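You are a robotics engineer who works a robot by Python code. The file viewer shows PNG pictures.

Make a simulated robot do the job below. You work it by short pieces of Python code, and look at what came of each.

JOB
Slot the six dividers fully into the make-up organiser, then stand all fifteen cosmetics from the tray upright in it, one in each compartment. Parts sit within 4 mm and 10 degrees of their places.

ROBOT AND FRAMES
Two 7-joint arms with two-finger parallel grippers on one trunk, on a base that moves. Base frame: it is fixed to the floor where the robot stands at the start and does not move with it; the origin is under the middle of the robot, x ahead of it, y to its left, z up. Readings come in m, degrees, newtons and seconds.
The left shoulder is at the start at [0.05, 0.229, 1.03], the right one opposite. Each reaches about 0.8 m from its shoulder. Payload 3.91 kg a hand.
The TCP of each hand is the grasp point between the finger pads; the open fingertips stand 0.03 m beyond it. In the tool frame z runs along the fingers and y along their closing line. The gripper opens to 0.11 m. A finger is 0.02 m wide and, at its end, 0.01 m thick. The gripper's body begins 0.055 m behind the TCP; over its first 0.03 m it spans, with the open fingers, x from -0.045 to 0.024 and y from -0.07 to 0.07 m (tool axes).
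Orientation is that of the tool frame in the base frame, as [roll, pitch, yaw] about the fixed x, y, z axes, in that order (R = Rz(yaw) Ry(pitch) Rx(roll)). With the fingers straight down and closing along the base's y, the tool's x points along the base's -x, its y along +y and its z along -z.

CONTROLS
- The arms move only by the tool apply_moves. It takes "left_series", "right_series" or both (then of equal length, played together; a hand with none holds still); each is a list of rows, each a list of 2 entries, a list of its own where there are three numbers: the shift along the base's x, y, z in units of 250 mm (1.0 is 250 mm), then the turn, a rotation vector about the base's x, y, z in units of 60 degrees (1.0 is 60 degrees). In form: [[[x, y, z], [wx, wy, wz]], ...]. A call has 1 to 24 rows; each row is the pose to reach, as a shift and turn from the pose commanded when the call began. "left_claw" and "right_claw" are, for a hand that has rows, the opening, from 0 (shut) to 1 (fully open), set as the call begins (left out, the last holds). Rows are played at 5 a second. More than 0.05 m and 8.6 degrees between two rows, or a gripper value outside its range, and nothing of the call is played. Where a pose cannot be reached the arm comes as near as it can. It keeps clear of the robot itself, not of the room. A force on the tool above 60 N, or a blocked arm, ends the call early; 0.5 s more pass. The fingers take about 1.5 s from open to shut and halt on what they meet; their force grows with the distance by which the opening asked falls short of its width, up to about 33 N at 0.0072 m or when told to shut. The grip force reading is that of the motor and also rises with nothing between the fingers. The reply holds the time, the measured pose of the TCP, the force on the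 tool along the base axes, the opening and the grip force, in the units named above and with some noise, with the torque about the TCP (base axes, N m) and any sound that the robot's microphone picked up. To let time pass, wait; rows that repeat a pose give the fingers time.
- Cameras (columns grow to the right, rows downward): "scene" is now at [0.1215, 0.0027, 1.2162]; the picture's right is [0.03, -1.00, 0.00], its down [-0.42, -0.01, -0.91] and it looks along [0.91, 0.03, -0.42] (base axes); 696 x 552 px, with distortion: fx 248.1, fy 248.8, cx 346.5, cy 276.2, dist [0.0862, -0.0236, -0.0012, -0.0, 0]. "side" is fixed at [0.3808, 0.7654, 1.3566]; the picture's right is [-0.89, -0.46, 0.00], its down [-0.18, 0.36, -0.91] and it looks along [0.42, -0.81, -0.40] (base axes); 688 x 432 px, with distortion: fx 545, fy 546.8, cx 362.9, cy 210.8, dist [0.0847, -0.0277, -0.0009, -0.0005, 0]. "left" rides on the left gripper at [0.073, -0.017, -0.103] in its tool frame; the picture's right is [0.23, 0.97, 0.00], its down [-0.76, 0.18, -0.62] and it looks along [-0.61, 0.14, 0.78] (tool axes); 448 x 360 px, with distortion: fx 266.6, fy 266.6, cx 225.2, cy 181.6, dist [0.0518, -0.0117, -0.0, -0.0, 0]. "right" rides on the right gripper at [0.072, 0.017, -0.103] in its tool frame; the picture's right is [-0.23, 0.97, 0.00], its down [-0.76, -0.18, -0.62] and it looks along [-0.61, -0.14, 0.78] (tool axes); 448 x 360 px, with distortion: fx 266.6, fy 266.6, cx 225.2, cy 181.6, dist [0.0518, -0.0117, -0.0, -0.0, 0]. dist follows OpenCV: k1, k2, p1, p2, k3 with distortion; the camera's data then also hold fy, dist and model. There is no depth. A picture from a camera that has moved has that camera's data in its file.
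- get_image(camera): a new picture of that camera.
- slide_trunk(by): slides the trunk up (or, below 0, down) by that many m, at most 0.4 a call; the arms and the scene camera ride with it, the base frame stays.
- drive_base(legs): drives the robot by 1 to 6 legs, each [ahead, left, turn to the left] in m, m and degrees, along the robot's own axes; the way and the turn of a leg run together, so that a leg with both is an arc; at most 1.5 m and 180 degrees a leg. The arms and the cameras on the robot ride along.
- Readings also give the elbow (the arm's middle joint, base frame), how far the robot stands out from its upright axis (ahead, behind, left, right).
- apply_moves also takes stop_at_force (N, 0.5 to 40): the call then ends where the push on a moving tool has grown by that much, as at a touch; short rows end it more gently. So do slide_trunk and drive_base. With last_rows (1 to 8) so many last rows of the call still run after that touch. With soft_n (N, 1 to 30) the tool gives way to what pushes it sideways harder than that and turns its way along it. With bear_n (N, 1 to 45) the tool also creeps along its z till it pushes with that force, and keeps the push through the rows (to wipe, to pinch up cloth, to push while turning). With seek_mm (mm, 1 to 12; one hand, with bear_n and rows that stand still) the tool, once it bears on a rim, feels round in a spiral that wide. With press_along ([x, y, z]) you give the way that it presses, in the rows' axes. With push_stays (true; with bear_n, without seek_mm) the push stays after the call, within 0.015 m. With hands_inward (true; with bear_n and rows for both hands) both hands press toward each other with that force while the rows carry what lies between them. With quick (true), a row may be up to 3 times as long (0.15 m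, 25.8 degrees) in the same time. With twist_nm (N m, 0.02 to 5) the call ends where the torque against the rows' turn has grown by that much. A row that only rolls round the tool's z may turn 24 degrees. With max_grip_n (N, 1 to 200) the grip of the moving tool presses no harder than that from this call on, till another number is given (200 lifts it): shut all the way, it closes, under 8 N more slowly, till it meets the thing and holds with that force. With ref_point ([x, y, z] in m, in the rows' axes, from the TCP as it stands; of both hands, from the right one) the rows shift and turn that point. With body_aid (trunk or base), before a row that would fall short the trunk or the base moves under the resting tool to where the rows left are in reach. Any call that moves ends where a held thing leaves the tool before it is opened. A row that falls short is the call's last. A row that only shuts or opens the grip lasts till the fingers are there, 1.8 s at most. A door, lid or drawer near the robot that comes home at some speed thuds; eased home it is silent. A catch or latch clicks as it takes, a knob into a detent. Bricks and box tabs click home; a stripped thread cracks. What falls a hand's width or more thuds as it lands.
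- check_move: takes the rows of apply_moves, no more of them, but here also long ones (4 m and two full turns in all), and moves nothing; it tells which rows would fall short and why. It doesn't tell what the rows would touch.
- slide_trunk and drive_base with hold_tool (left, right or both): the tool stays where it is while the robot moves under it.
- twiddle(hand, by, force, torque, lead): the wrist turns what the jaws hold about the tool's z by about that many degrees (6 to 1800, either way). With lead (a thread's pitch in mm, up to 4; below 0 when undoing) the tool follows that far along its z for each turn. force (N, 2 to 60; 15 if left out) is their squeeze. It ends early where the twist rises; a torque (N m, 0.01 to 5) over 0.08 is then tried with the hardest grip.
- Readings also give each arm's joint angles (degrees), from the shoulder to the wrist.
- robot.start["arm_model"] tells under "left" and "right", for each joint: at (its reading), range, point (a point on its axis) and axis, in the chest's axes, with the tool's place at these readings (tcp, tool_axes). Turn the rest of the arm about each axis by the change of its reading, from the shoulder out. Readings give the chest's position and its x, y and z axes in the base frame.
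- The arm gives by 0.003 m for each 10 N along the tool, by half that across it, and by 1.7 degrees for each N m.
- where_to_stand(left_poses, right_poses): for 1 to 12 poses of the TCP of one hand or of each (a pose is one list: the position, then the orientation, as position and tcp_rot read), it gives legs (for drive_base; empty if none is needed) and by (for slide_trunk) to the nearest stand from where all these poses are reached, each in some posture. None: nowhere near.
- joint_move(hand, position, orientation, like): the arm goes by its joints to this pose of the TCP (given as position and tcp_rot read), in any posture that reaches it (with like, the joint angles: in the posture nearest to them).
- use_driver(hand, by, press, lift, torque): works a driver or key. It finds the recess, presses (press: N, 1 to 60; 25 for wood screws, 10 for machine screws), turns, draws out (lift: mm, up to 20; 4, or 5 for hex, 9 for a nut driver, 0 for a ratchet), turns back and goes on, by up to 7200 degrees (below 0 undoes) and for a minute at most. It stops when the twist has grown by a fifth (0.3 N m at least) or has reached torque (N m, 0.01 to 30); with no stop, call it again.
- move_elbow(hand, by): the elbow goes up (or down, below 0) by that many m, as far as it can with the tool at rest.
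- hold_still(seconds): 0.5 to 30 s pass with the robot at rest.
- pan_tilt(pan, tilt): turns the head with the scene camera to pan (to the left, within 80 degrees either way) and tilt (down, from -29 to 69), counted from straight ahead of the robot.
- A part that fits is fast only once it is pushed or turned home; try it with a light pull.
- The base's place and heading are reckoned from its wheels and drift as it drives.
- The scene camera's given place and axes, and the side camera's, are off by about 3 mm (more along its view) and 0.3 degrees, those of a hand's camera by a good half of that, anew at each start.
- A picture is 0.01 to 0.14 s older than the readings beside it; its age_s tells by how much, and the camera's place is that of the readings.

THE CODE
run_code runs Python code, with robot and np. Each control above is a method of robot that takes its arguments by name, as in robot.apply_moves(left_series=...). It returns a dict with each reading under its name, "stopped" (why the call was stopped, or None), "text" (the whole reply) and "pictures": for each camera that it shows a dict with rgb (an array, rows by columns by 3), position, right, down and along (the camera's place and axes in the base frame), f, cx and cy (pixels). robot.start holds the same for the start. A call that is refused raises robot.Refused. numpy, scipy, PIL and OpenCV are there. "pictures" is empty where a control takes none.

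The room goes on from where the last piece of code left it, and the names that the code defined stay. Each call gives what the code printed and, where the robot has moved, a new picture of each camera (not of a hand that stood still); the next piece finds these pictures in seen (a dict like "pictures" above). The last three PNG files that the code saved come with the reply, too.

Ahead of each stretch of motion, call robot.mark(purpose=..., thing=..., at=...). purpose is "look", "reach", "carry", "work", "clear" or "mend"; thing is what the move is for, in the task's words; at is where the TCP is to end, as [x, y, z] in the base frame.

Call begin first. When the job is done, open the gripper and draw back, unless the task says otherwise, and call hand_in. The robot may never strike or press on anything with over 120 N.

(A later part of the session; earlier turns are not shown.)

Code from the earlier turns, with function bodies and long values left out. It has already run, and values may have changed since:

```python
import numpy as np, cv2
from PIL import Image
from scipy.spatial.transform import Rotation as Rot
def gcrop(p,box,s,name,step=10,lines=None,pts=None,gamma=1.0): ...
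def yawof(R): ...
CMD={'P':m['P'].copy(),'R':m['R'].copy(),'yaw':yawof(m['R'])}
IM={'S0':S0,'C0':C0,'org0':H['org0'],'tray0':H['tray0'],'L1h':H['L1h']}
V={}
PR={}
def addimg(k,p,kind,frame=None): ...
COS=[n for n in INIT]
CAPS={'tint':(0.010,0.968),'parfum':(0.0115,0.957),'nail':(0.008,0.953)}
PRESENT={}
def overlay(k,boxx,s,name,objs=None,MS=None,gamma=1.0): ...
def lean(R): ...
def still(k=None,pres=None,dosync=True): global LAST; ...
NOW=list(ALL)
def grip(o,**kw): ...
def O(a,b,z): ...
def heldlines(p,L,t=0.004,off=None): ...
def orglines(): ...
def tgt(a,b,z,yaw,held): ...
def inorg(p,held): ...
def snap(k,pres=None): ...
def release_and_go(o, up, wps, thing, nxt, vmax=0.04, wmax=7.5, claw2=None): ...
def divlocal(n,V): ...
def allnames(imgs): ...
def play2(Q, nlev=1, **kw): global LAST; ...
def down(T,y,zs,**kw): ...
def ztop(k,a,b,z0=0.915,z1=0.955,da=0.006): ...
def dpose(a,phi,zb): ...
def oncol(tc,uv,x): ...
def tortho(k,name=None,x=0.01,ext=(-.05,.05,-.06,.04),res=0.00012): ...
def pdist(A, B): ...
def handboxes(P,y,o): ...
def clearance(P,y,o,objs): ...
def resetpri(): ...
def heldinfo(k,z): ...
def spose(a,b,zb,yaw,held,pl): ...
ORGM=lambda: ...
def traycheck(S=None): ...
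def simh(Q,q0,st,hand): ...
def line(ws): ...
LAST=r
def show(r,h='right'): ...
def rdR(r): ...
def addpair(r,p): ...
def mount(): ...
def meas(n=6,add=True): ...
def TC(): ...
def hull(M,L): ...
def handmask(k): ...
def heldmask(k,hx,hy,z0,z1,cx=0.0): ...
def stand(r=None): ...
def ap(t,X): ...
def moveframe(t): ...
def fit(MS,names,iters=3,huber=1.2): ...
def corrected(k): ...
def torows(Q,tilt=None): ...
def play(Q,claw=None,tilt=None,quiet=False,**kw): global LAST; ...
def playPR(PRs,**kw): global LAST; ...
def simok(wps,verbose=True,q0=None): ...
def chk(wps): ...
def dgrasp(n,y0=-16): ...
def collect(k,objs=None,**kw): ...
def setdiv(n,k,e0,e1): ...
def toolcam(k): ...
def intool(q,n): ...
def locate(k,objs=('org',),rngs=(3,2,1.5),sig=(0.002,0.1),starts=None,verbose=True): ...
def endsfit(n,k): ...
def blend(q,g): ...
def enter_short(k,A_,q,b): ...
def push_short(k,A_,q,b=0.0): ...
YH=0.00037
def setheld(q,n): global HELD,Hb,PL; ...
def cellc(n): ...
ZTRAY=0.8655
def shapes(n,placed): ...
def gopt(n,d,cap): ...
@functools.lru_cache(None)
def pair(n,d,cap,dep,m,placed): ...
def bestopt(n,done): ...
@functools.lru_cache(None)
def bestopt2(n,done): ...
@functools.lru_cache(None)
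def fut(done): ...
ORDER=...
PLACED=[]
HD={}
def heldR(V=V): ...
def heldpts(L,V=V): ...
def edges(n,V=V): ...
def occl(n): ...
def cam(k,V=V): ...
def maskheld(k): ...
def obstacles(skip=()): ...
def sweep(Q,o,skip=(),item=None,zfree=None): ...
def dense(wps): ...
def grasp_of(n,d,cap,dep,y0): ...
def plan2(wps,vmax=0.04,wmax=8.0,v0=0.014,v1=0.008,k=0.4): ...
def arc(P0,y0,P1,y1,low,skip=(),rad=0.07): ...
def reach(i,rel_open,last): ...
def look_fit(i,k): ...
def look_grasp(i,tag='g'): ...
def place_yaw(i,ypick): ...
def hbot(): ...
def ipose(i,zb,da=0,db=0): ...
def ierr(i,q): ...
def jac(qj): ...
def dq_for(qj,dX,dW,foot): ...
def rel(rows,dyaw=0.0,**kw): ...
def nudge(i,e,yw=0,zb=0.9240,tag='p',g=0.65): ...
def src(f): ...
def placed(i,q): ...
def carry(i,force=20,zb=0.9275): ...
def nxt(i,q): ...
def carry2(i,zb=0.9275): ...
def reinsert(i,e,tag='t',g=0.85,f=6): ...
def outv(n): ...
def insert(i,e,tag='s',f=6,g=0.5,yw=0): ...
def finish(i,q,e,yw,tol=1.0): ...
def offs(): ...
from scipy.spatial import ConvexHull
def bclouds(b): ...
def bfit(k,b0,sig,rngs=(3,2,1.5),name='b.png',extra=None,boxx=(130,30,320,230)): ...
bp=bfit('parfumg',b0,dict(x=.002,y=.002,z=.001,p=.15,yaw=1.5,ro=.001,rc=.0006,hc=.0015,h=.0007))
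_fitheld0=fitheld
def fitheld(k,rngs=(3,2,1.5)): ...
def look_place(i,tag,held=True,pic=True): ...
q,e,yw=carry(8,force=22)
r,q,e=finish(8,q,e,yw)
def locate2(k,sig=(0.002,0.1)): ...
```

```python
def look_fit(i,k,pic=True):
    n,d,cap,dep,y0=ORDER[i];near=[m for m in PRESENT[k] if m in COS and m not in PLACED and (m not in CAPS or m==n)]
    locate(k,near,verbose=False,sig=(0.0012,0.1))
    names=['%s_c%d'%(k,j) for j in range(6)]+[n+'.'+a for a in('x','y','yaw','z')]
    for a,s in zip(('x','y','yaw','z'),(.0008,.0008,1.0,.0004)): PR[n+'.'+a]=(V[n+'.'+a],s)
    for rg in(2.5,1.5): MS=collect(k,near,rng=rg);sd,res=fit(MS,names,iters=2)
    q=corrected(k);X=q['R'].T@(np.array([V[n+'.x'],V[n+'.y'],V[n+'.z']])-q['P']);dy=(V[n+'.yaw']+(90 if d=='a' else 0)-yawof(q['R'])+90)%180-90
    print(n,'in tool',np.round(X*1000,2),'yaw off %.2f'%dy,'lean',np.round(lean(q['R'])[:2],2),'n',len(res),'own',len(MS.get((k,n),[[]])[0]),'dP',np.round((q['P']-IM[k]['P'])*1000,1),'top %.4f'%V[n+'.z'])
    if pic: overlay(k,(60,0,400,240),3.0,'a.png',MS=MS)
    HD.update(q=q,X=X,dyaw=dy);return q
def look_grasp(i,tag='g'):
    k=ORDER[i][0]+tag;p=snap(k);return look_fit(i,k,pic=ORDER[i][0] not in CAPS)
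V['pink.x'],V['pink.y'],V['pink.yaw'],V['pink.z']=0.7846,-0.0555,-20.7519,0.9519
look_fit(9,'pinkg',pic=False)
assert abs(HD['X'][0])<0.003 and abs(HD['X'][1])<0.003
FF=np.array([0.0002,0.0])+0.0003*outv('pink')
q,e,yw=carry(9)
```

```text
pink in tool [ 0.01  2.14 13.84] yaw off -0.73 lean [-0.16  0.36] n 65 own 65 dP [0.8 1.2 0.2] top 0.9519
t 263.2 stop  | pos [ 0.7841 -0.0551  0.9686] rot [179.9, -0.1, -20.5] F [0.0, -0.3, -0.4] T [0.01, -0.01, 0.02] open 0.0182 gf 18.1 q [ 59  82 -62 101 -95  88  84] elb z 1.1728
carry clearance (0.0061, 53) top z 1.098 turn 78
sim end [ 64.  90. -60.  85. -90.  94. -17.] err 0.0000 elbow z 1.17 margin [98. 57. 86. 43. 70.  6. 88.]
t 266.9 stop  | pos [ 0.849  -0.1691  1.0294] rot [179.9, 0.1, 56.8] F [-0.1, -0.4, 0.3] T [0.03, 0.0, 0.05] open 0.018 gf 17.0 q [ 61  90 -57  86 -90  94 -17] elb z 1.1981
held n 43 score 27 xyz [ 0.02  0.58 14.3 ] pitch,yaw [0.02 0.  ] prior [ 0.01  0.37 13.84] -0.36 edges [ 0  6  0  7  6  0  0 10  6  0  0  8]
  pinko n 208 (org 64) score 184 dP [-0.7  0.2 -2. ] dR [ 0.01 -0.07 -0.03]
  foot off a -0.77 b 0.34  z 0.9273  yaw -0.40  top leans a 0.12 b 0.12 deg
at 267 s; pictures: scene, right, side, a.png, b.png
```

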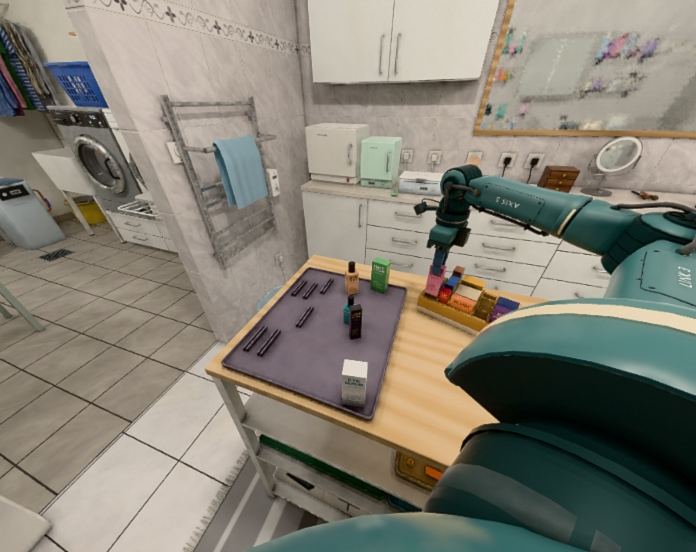

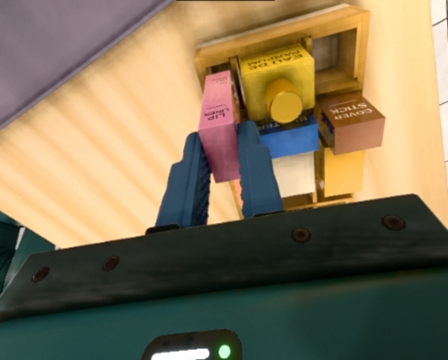

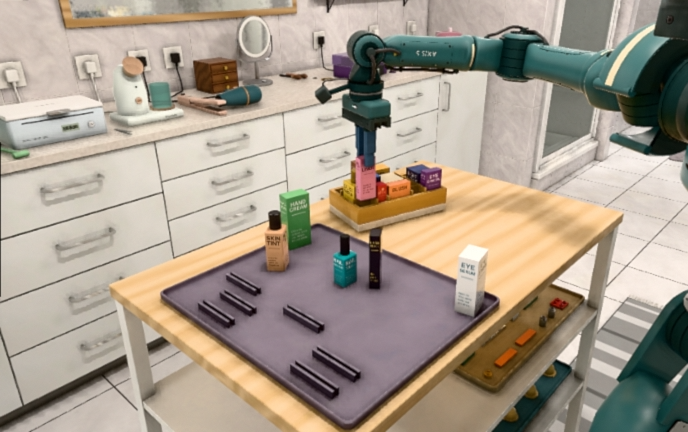

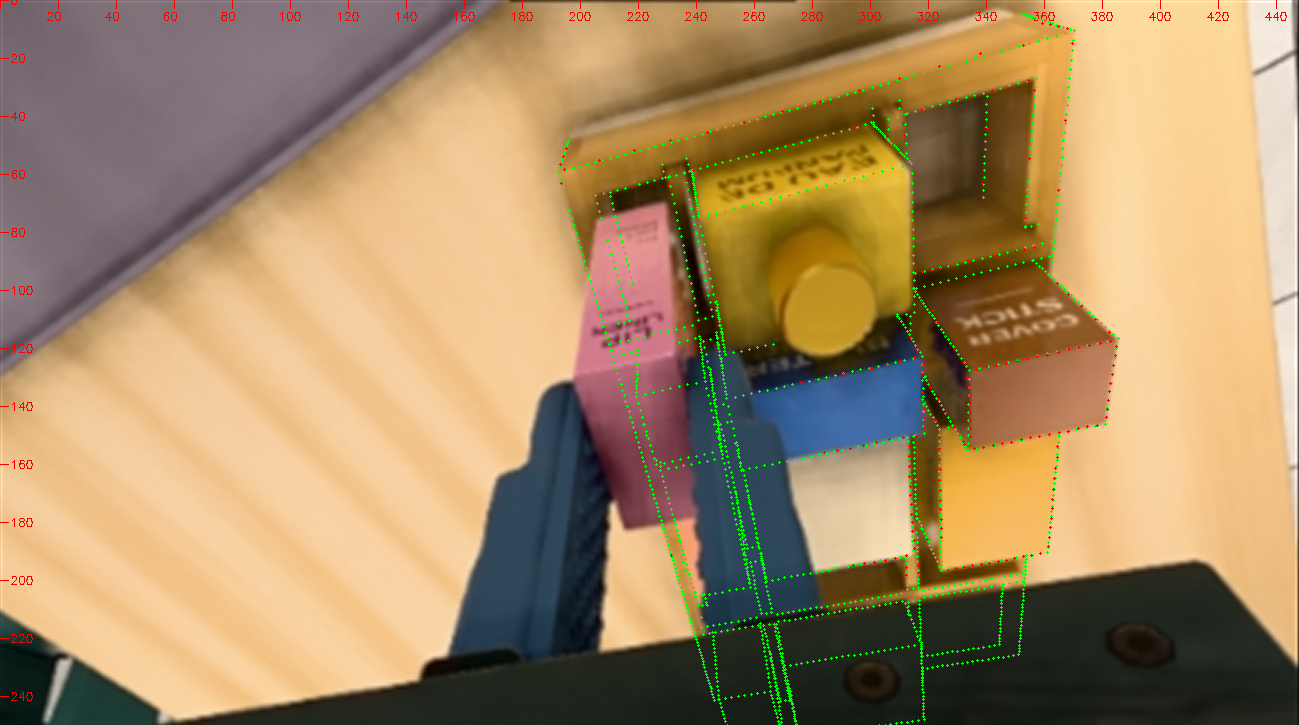

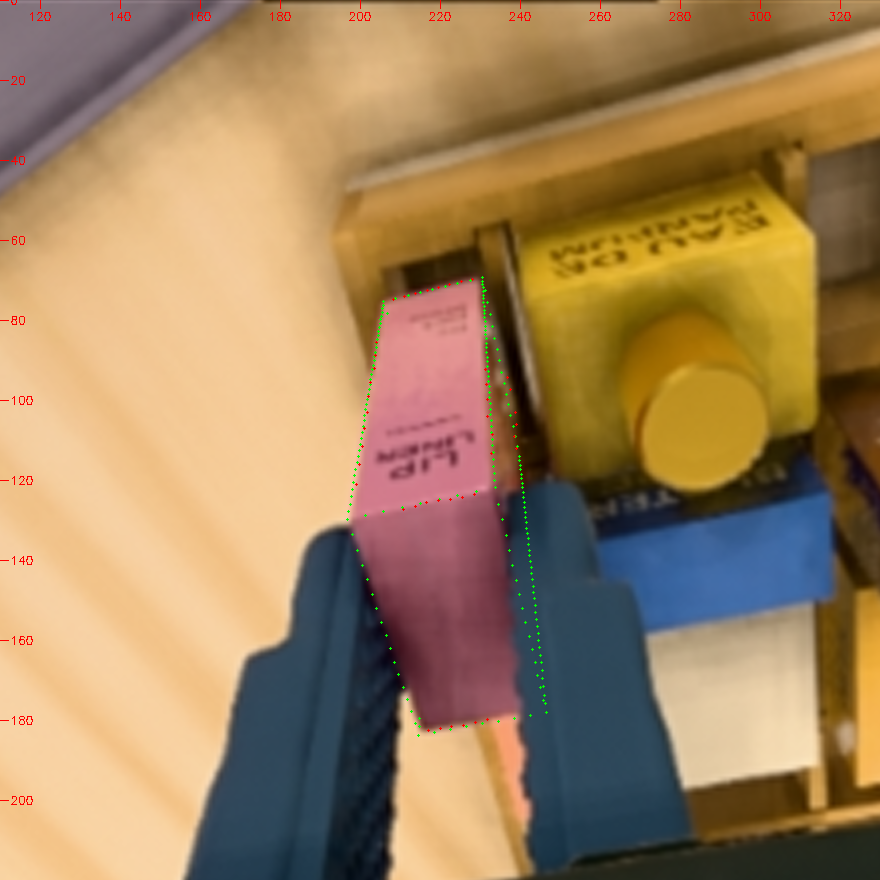

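```python
PR['held.z']=(0.0155,0.0012);PR['held.x']=(0.0,0.001);PR['held.p']=(0.1,0.3)
MH=fitheld('pinko');overlay('pinko#',(150,40,290,200),4.5,'b.png',MS=MH);e,yw=ierr(9,q)
```

```text
held n 41 score 35 xyz [-0.9   0.41 15.94] pitch,yaw [ 0.4  -0.02] prior [ 0.    0.37 15.5 ] 0.1 edges [ 0  6  0  7  6  0  0 10  4  0  0  8]
  foot off a -1.12 b 0.50  z 0.9257  yaw -0.37  top leans a -0.26 b 0.13 deg
at 267 s; pictures: b.png
```

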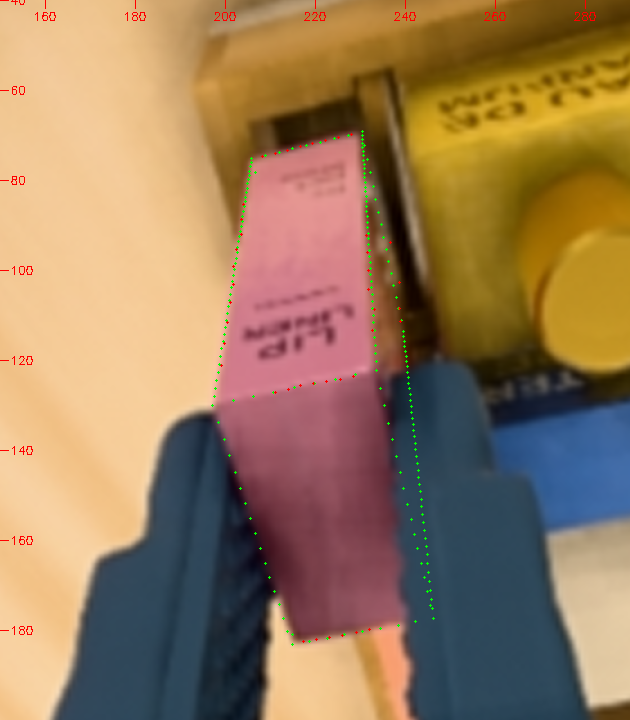

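```python
PR['held.z']=(V['held.z'],0.0004);PR['held.x']=(V['held.x'],0.0005);PR['held.p']=(V['held.p'],0.2)
r,q,e=finish(9,q,e,yw)
```

```text
t 267.5 stop  | pos [ 0.8512 -0.1672  1.0281] rot [179.9, 0.0, 56.8] F [-0.3, 0.5, -0.9] T [0.03, 0.0, -0.01] open 0.018 gf 16.9 q [ 61  90 -57  85 -90  94 -17] elb z 1.1972
  pinkp n 192 (org 67) score 174 dP [ 1.1  0.2 -1.2] dR [-0.01 -0.04 -0.  ]
  foot off a 0.52 b -0.23  z 0.9253  yaw -0.37  top leans a -0.39 b -0.00 deg
t 270.7 stop stopped in row 12 (right hand): the force on the tool change | pos [ 0.8484 -0.1676  0.982 ] rot [179.8, 0.0, 56.8] F [0.9, 0.2, 1.4] T [0.0, -0.05, -0.02] open 0.018 gf 17.6 q [ 56  90 -60  86 -90  85 -17] elb z 1.1963
held n 41 score 33 xyz [-0.99  0.15 15.95] pitch,yaw [0.41 0.01] prior [-0.9   0.37 15.94] 0.4 edges [0 6 0 7 4 0 0 8 8 0 0 8]
  pinks n 149 (org 73) score 132 dP [-0.4  1.  -1.5] dR [-0.02 -0.06 -0.1 ]
  foot off a -0.80 b 0.96  z 0.8776  yaw -0.44  top leans a -0.37 b 0.10 deg
at 271 s; pictures: scene, right, side
```

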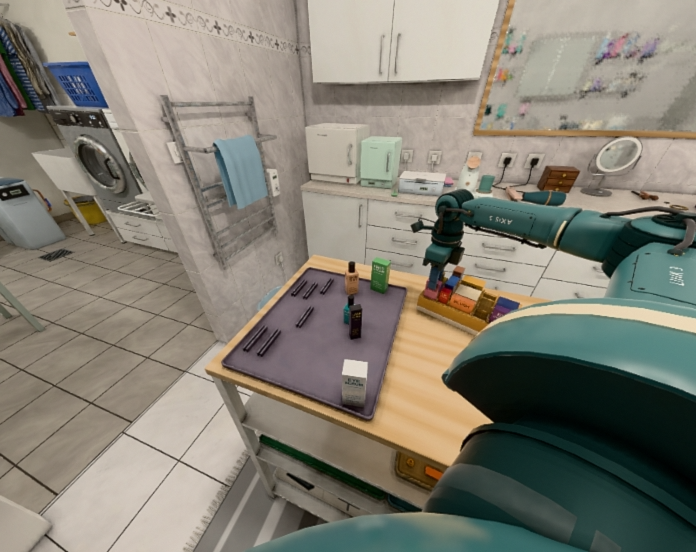

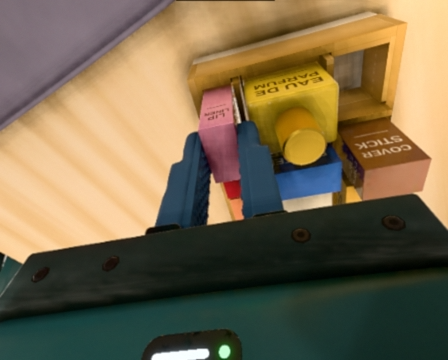

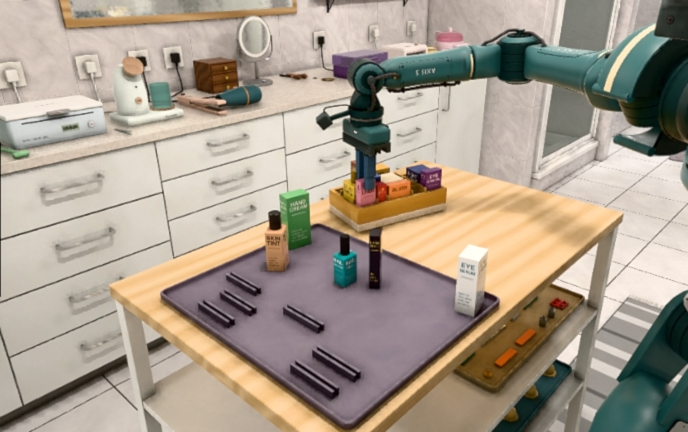

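```python
qg=nxt(9,q)
X=HD['X'];pl=lean(qg['R'])
b0=dict(x=X[0],y=X[1],z=(IM['tintg']['P'][2]+LAST['right_position'][2])/2+0.0003-V['tint.z'],p=-pl[1]+0.2,yaw=-HD['dyaw'],ro=0.0022,rc=0.0106,hc=CAPS['tint'][1]-V['tint.z'],h=V['tint.z']-ZTRAY+0.0005,dx=0.036,dy=0.032)
print(b0)
bp=bfit('tintg',b0,dict(x=.002,y=.002,z=.001,p=.15,yaw=3,ro=.0007,rc=.0006,hc=.0015,h=.001),rngs=(4,3,2,1.5),boxx=(140,50,310,220))
```

```text
pink registered [-1.  1.] top 0.9644 measured 0.9640
path clearance (0.0069, 48) (0.0069, 48) top z 1.036
sim end [  74.   46.  -60.   48. -111.   97.  -68.] err 0.0001 elbow z 1.14 margin [ 92.  57.  87.  46.  53.  11. 104.]
t 274.8 stop  | pos [0.9119 0.0577 0.9833] rot [-179.8, 0.0, 111.6] F [0.3, -0.3, 0.0] T [0.01, 0.0, -0.01] open 0.0359 gf 0.1 q [  74   46  -59   49 -111   97  -68] elb z 1.1461
tintg [0.9126 0.0585 0.9824] yaw -68.42 lean [ 0.2  -0.07] cmd [0.9127 0.0597 0.9817] -68.50
tint in tool [ 3.24  2.22 43.36] yaw off -1.70 lean [ 0.24 -0.08] n 44 own 32 dP [ 0.1 -1.3 -0.4] top 0.9386
{'x': np.float64(0.0032380747446322695), 'y': np.float64(0.002218200213331206), 'z': np.float64(0.04454872886644956), 'p': np.float64(0.27534707777854495), 'yaw': np.float64(1.7001481606512243), 'ro': 0.0022, 'rc': 0.0106, 'hc': 0.034040441358944795, 'h': 0.07362320427219055, 'dx': 0.036, 'dy': 0.032}
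bottle n 111 body 61 score 79 x -1.24±0.43 y 1.74±0.11 z 43.84±0.82 p 0.35±0.14 yaw 4.80±0.37 ro 1.72±0.48 rc 10.60±0.12 hc 31.48±0.62 h 74.83±0.80
at 275 s; pictures: scene, right, side, b.png
```

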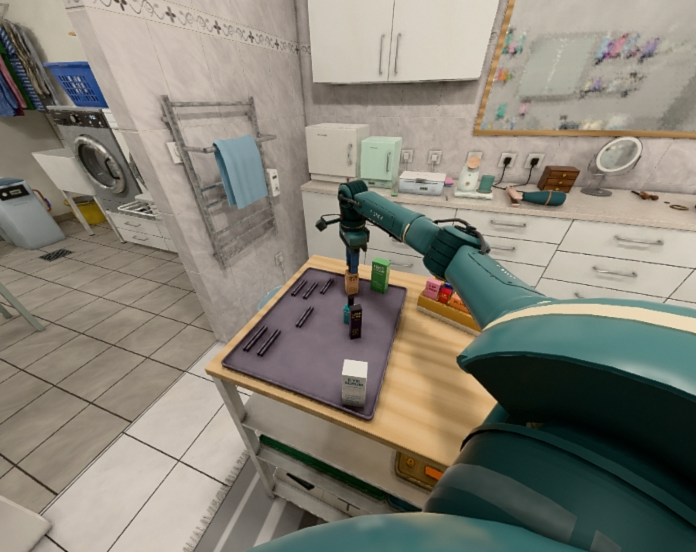

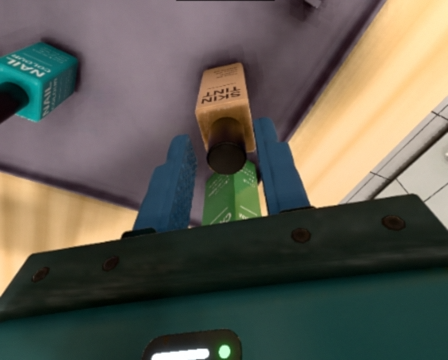

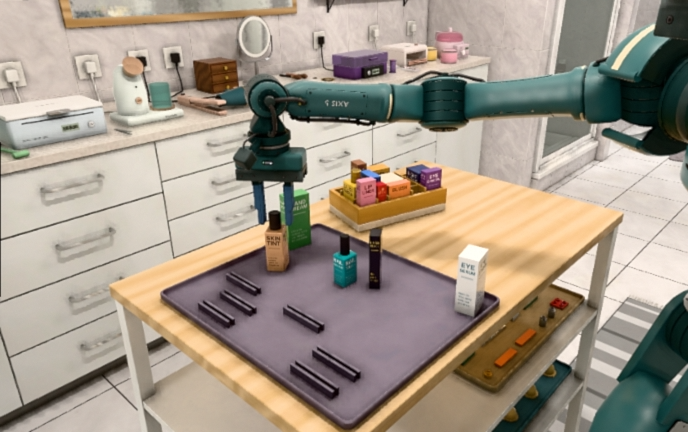

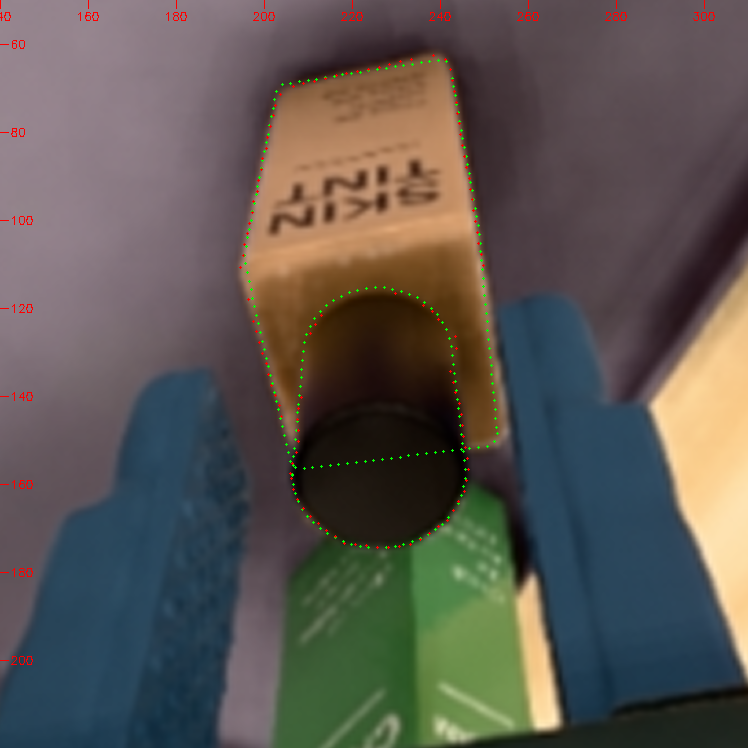

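```python
sg=dict(x=.002,y=.002,z=.001,p=.15,yaw=3,ro=.0007,rc=.0006,hc=.0015,h=.001)
b1=dict(b0,x=-0.0005,y=0.0017,yaw=4.5,hc=0.032,h=0.074)
bA=bfit('tintg',b1,sg,rngs=(4,3,2,1.5),name=None)
bB=bfit('tintg',dict(b1,dx=.032,dy=.036),sg,rngs=(4,3,2,1.5),name='a.png',boxx=(170,50,280,190))
bC=bfit('tintg',dict(b1,dx=.034,dy=.034),dict(sg,dx=.003,dy=.003),rngs=(4,3,2,1.5),name='b.png',boxx=(170,50,280,190))
```

```text
bottle n 123 body 65 score 92 x -1.62±0.41 y 1.70±0.11 z 43.34±0.79 p 0.43±0.14 yaw 4.63±0.35 ro 1.44±0.48 rc 10.64±0.12 hc 30.37±0.50 h 75.61±0.74
bottle n 105 body 47 score 74 x -3.49±0.40 y 1.44±0.11 z 46.70±0.77 p 0.31±0.14 yaw -1.20±0.90 ro 3.67±0.44 rc 10.89±0.11 hc 30.94±0.50 h 75.24±0.89
bottle n 119 body 62 score 93 x -2.18±0.51 y 1.67±0.13 z 44.09±0.92 p 0.31±0.14 yaw 4.15±0.38 ro 2.07±0.59 rc 10.76±0.13 hc 30.26±0.50 h 74.60±0.89 dx 38.08±0.87 dy 32.00±0.29
at 275 s; pictures: a.png, b.png
```

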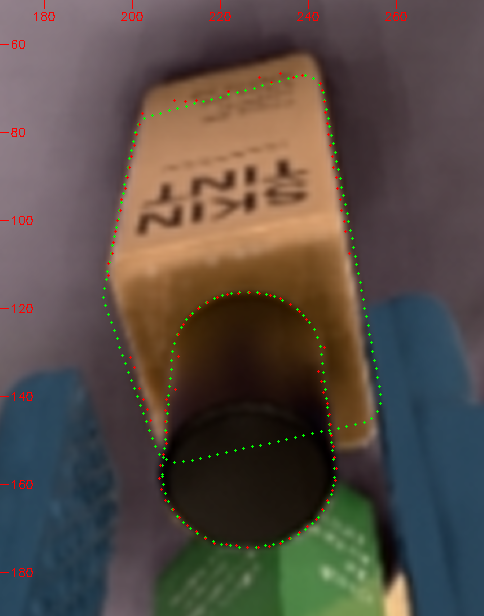

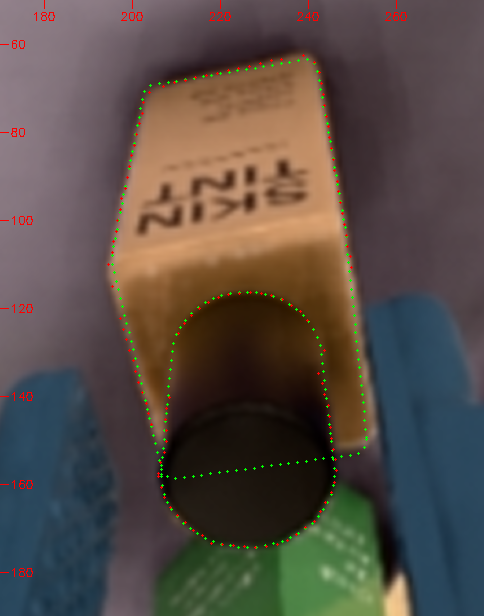

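```python
bx=(180,52,270,182);s=8
im=gcrop(dict(TC(),rgb=IM['tintg']['rgb']),bx,s,None,step=10);im2=im.copy()
for U in bclouds(bA):
    H=U[ConvexHull(U).vertices];cv2.polylines(im2,[np.round((H-bx[:2])*s).astype(np.int32)],True,(0,255,0),1)
Image.fromarray(np.hstack([im,im2])).save('a.png');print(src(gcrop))
```

```text
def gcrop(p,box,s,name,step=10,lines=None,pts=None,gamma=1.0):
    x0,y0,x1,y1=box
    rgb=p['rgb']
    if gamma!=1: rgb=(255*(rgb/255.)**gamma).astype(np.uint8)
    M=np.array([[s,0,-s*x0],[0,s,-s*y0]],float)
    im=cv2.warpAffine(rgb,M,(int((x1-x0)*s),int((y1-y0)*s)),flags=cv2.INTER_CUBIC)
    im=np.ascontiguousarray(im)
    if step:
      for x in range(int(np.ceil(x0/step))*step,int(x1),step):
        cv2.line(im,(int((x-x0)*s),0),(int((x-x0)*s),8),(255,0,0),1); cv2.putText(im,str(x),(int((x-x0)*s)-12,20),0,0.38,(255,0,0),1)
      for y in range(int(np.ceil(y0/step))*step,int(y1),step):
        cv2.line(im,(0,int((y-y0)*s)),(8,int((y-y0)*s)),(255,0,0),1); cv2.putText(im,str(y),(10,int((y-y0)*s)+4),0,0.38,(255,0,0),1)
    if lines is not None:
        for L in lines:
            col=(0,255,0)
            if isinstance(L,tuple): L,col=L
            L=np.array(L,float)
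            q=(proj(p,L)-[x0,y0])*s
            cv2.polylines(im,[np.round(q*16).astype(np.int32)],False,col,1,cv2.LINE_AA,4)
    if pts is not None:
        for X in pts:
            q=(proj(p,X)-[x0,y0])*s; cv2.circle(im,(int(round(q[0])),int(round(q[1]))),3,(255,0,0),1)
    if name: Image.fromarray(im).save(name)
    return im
at 275 s; pictures: a.png
```

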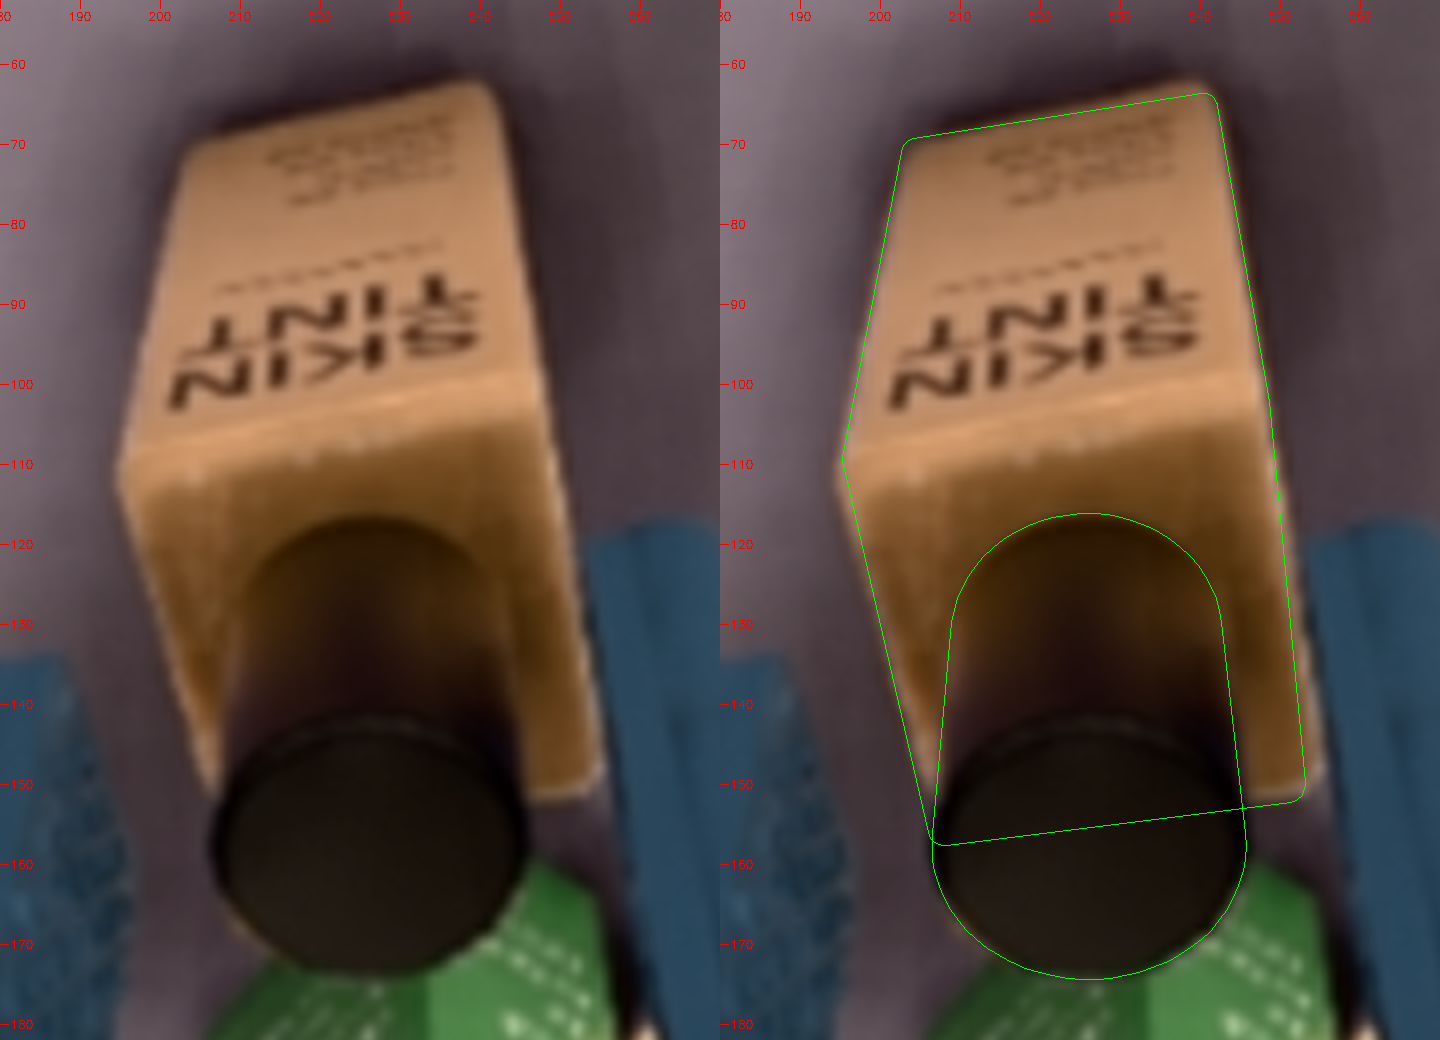

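```python
s_=src(bclouds).replace("Rot.from_euler('yz',[b['p'],b['yaw']],degrees=True)","Rot.from_euler('zyx',[b['yaw'],b['p'],b.get('r',0)],degrees=True)")
_sb=src(bfit)
exec(s_)
s2=_sb.replace("M0=handmask(k).copy()","M0=cv2.erode(handmask(k).copy(),np.ones((thin,thin),np.uint8))").replace("extra=None,","extra=None,thin=9,").replace("('p','yaw')","('p','yaw','r')")
exec(s2)
sg=dict(x=.002,y=.002,z=.001,p=.15,r=.2,yaw=3,ro=.0005,rc=.0006,hc=.0015,h=.001)
for y_ in(-1,1,3,5):
    bA=bfit('tintg',dict(b1,yaw=y_,r=-0.24,x=-0.0015,hc=0.0305,h=0.075,z=0.0438),sg,rngs=(3,2,2,1.5),name=None)
def bshow(k,b,bx,s=7,name='a.png'):
    im=gcrop(dict(TC(),rgb=IM[k]['rgb']),bx,s,None,step=10)
    for U in bclouds(b):
        H=U[ConvexHull(U).vertices];cv2.polylines(im,[np.round((H-bx[:2])*s).astype(np.int32)],True,(0,255,0),1)
    Image.fromarray(im).save(name)
bshow('tintg',bA,bx)
```

```text
bottle n 132 body 71 score 111 x -1.30±0.38 y 1.94±0.10 z 42.47±0.76 p 0.36±0.13 r -0.23±0.11 yaw 3.06±0.37 ro 1.71±0.35 rc 10.64±0.10 hc 29.95±0.47 h 76.10±0.72
bottle n 129 body 70 score 99 x -1.35±0.39 y 1.82±0.11 z 42.56±0.77 p 0.40±0.13 r -0.11±0.11 yaw 4.12±0.39 ro 1.74±0.35 rc 10.66±0.11 hc 29.91±0.47 h 76.28±0.74
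bottle n 131 body 74 score 98 x -1.32±0.39 y 1.79±0.11 z 42.55±0.77 p 0.41±0.13 r -0.06±0.11 yaw 4.45±0.39 ro 1.80±0.35 rc 10.65±0.11 hc 29.94±0.48 h 76.17±0.74
bottle n 129 body 70 score 99 x -1.45±0.39 y 1.78±0.11 z 42.77±0.78 p 0.41±0.13 r -0.10±0.11 yaw 4.30±0.40 ro 1.72±0.35 rc 10.67±0.11 hc 29.96±0.47 h 76.27±0.74
at 275 s; pictures: a.png
```

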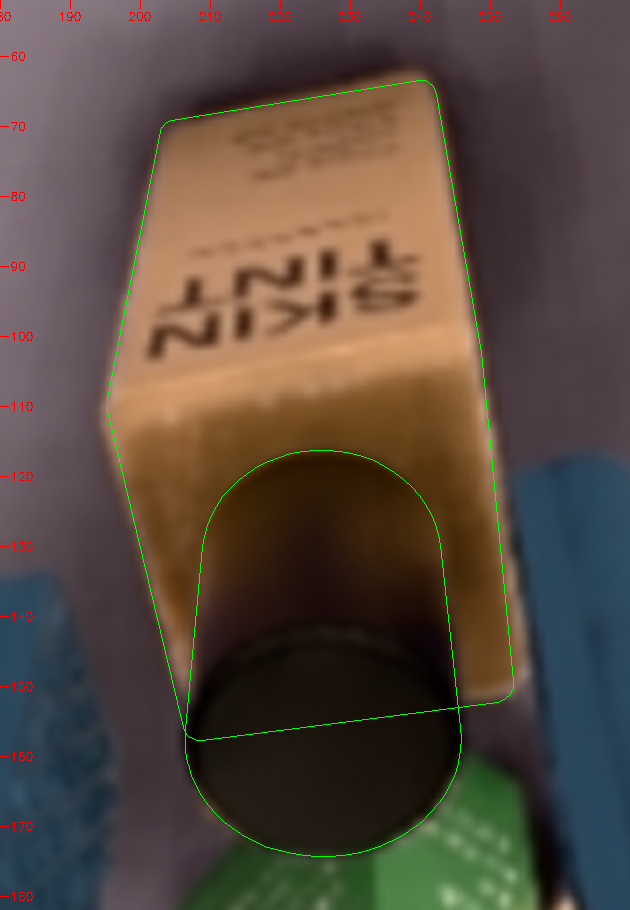

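```python
s3=s2.replace("thin=9,","thin=9,dark=False,").replace("sc=s[2:-2]\n","sc=s[2:-2]\n            if dark and w==0: G=np.clip(((pr[:,:-4]-pr[:,4:])@np.array(dark,float)),0,None)\n")
assert s3!=s2;exec(s3)
for y_ in(-1,1,3,5):
    bA=bfit('tintg',dict(b1,yaw=y_,r=-0.24,x=-0.0015,hc=0.030,h=0.076,z=0.0428),sg,rngs=(3,2,2,1.5),name=None,dark=(1,.5,0))
bshow('tintg',bA,bx)
```

```text
bottle n 130 body 69 score 113 x -1.11±0.38 y 2.09±0.10 z 41.97±0.76 p 0.29±0.13 r -0.33±0.11 yaw 2.22±0.36 ro 1.89±0.35 rc 10.61±0.10 hc 29.76±0.47 h 76.38±0.72
bottle n 129 body 70 score 104 x -1.21±0.39 y 1.89±0.11 z 42.10±0.77 p 0.34±0.13 r -0.15±0.11 yaw 3.72±0.38 ro 1.89±0.36 rc 10.66±0.10 hc 29.67±0.47 h 76.77±0.74
bottle n 129 body 70 score 100 x -1.20±0.39 y 1.85±0.11 z 42.10±0.77 p 0.36±0.13 r -0.10±0.11 yaw 4.07±0.38 ro 1.86±0.36 rc 10.67±0.11 hc 29.65±0.47 h 76.88±0.74
bottle n 130 body 70 score 102 x -1.24±0.39 y 1.85±0.11 z 42.16±0.77 p 0.35±0.13 r -0.11±0.11 yaw 4.02±0.39 ro 1.87±0.36 rc 10.67±0.11 hc 29.66±0.47 h 76.80±0.74
at 275 s; pictures: a.png
```

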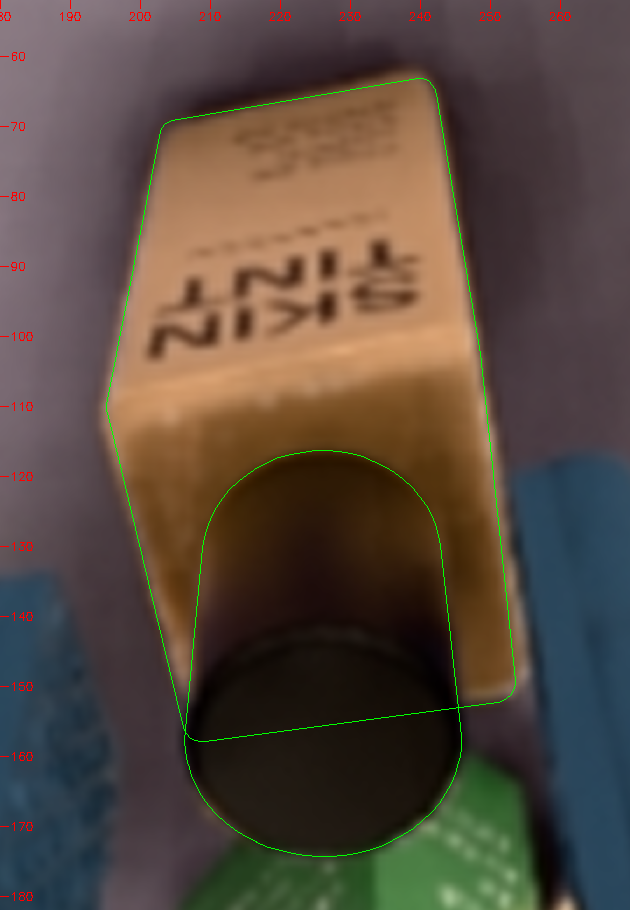

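```python
s4=s3.replace("r[m]=(cl[w]@S[m,3:5].T).max(0)-(S[m,1:3]*S[m,3:5]).sum(1)","Eq=ConvexHull(cl[w]).equations;r[m]=(Eq[:,:2]@S[m,1:3].T+Eq[:,2:]).max(0)")
assert s4!=s3;exec(s4)
for y_ in(-1,2,5):
    bA=bfit('tintg',dict(b1,yaw=y_,r=-0.24,x=-0.0015,hc=0.030,h=0.076,z=0.0428),sg,rngs=(3,2,2,1.5),name=None,dark=(1,.5,0))
bshow('tintg',bA,bx)
bP=bfit('parfumg',dict(bp if False else HD['b0'],r=0.08),dict(sg,yaw=2),name=None,dark=(1,1,0))
```

```text
bottle n 131 body 70 score 112 x -0.90±0.36 y 2.16±0.10 z 41.39±0.70 p 0.32±0.13 r -0.50±0.09 yaw 0.62±0.45 ro 2.06±0.33 rc 10.61±0.10 hc 29.44±0.44 h 76.83±0.73
bottle n 131 body 70 score 112 x -0.89±0.36 y 2.16±0.10 z 41.36±0.70 p 0.31±0.13 r -0.50±0.09 yaw 0.70±0.45 ro 2.06±0.33 rc 10.61±0.10 hc 29.44±0.43 h 76.80±0.73
bottle n 129 body 70 score 110 x -0.72±0.33 y 2.14±0.11 z 41.11±0.65 p 0.29±0.13 r -0.31±0.12 yaw 2.01±0.50 ro 2.09±0.33 rc 10.60±0.10 hc 29.46±0.44 h 76.64±0.71
bottle n 146 body 81 score 130 x -0.12±0.32 y 0.59±0.08 z 9.89±0.50 p 0.46±0.14 r -0.01±0.11 yaw 0.51±0.34 ro 2.43±0.38 rc 10.69±0.08 hc 26.10±0.40 h 68.22±0.61
at 275 s; pictures: a.png
```

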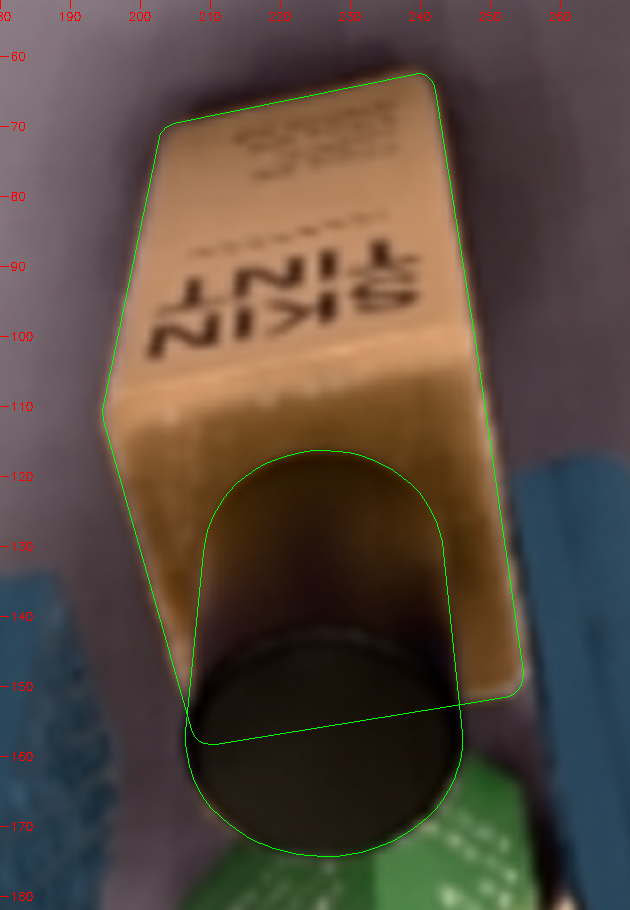

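```python
def gripcap(i,b,force=22,dark=(1,.5,0)):
    n,d,cap,dep,y0=ORDER[i];q=HD['q']
    HD.update(dx=b['dx'],dy=b['dy'],h=b['h'],cap=(b['rc'],b['hc']))
    blend(q,0.7);ey=b['y']-YH;w=2*b['rc']
    if abs(ey)>0.0013:
        s=q['R']@[0,0.75*ey,0];s[2]=0
        r=play([np.r_[CMD['P']+s,CMD['yaw']]]*2,claw=0,tilt=lean(CMD['R']),max_grip_n=force)
        if abs(r['right_opening']-w+0.001)>0.003: r=grip(0,max_grip_n=force)
    else: r=grip(0,max_grip_n=force)
    assert abs(r['right_opening']-w+0.001)<0.003,(w,r['right_opening'])
    NOW.remove(n);k=n+'h';snap(k)
    b2=bfit(k,dict(b,y=YH+.0001,r=0),dict(x=.001,y=.0003,z=.001,p=.3,r=.2,yaw=1.5),rngs=(3,2,2,1.5),name=None,dark=dark);bshow(k,b2,(180,52,270,182))
    return b2
bA=dict(bA,yaw=1.1,z=0.0417,h=0.076,hc=0.0298,x=-0.0009,r=-0.3)
V['tint.z']=ZTRAY+0.076;CAPS['tint']=(0.0106,V['tint.z']+0.0298)
HD['q']['P']=np.array([0.9124,0.0582,0.9831])
bH=gripcap(10,bA)
```

```text
t 275.7 stop  | pos [0.9134 0.0583 0.9826] rot [-179.8, 0.0, 111.6] F [0.2, 0.1, 0.5] T [-0.06, 0.01, 0.01] open 0.0208 gf 17.7 q [  74   46  -59   48 -111   97  -69] elb z 1.1446
tinth [0.9131 0.0589 0.9818] yaw -68.43 lean [0.31 0.03] cmd [0.9137 0.0591 0.9831] -68.44
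bottle n 92 body 61 score 81 x -0.82±0.27 y 0.54±0.13 z 41.50±0.49 p 0.49±0.15 r -0.38±0.11 yaw 0.81±0.44
at 276 s; pictures: scene, right, side, a.png
```

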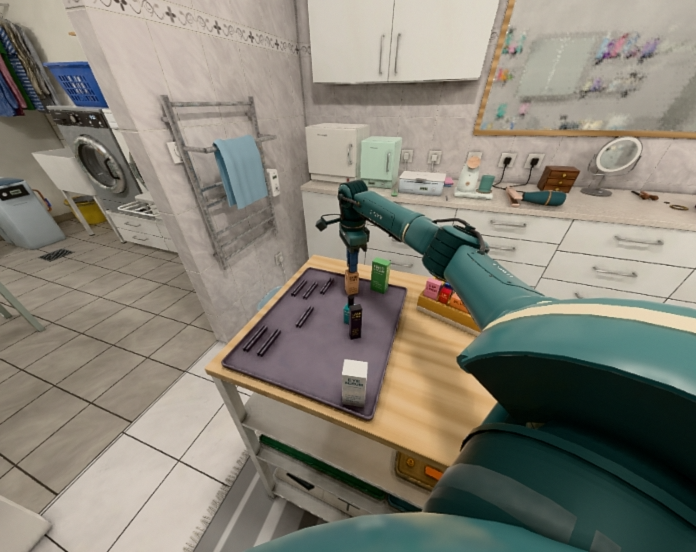

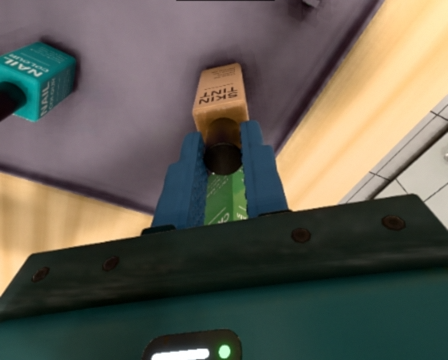

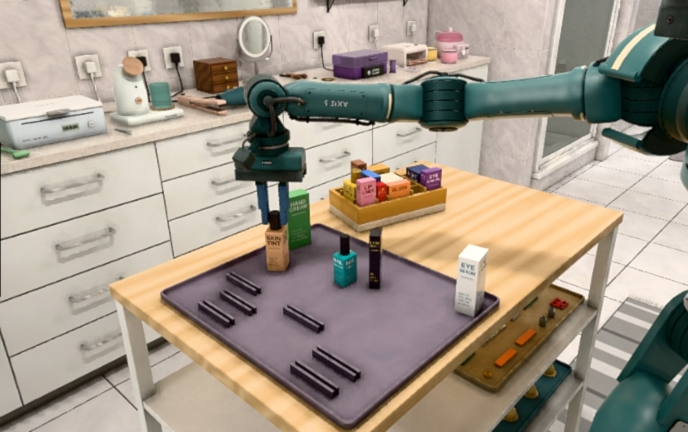

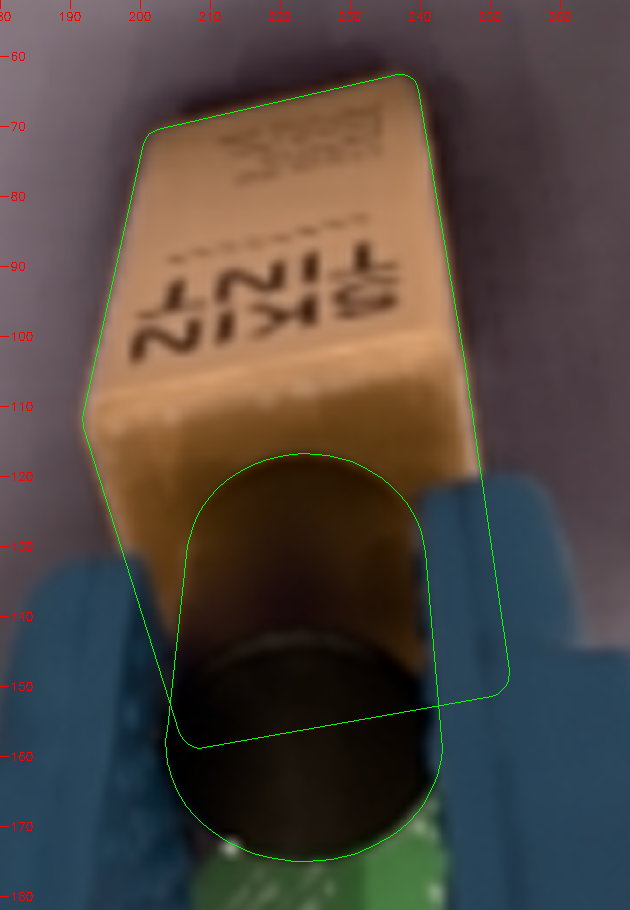

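```python
def fitheld(k,rngs=(3,2,1.5)):
    if not HD['cap']: return _fitheld0(k,rngs)
    if k[-1] not in 'o' and not HD.get('refit'): return None
    b=bfit(k,HD['b0'],HD['bs'],rngs=(3,2,2,1.5),name=None,dark=HD.get('dark',False),thin=5);HD['b']=b;bshow(k,b,(175,45,275,185),s=6,name='b.png')
    for a in('x','y','z','p','yaw'): V['held.'+a]=b[a]
    V['held.y']-=b['h']*np.sin(np.radians(b.get('r',0)))
    return None
def setheld(b):
    HD['b0']=dict(b,r=-0.1);HD['bs']=dict(x=.0004,y=.0002,z=.0003,p=.3,r=.25,yaw=.7)
    for a in('x','y','z','p','yaw'): V['held.'+a]=b[a]
setheld(bH);FF=np.array([0.0002,0.0])+0.0003*outv('tint')
q,e,yw=carry2(10)
```

```text
carry clearance (0.0047, 68) top z 1.116 turn -54
sim end [  70.   79.  -55.   57. -102.  101.  -37.] err 0.0001 elbow z 1.15 margin [ 83.  68.  88.  46.  52.   2. 103.]
t 279.1 stop  | pos [ 0.9252 -0.2148  1.0451] rot [179.6, 0.2, 58.0] F [0.6, 0.3, -1.3] T [0.05, -0.01, -0.01] open 0.0208 gf 19.2 q [  71   79  -56   58 -102  101  -37] elb z 1.1806
bottle n 82 body 58 score 71 x -0.81±0.16 y 0.65±0.12 z 41.51±0.25 p 0.65±0.13 r -0.35±0.12 yaw 0.89±0.39
  tinto n 147 (org 40) score 136 dP [-0.7  0.6 -1.2] dR [ 0.05  0.04 -0.01]
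  foot off a 1.17 b -2.39  z 0.9254  yaw -0.04  top leans a -0.30 b 0.20 deg
at 279 s; pictures: scene, right, side, b.png, a.png
```

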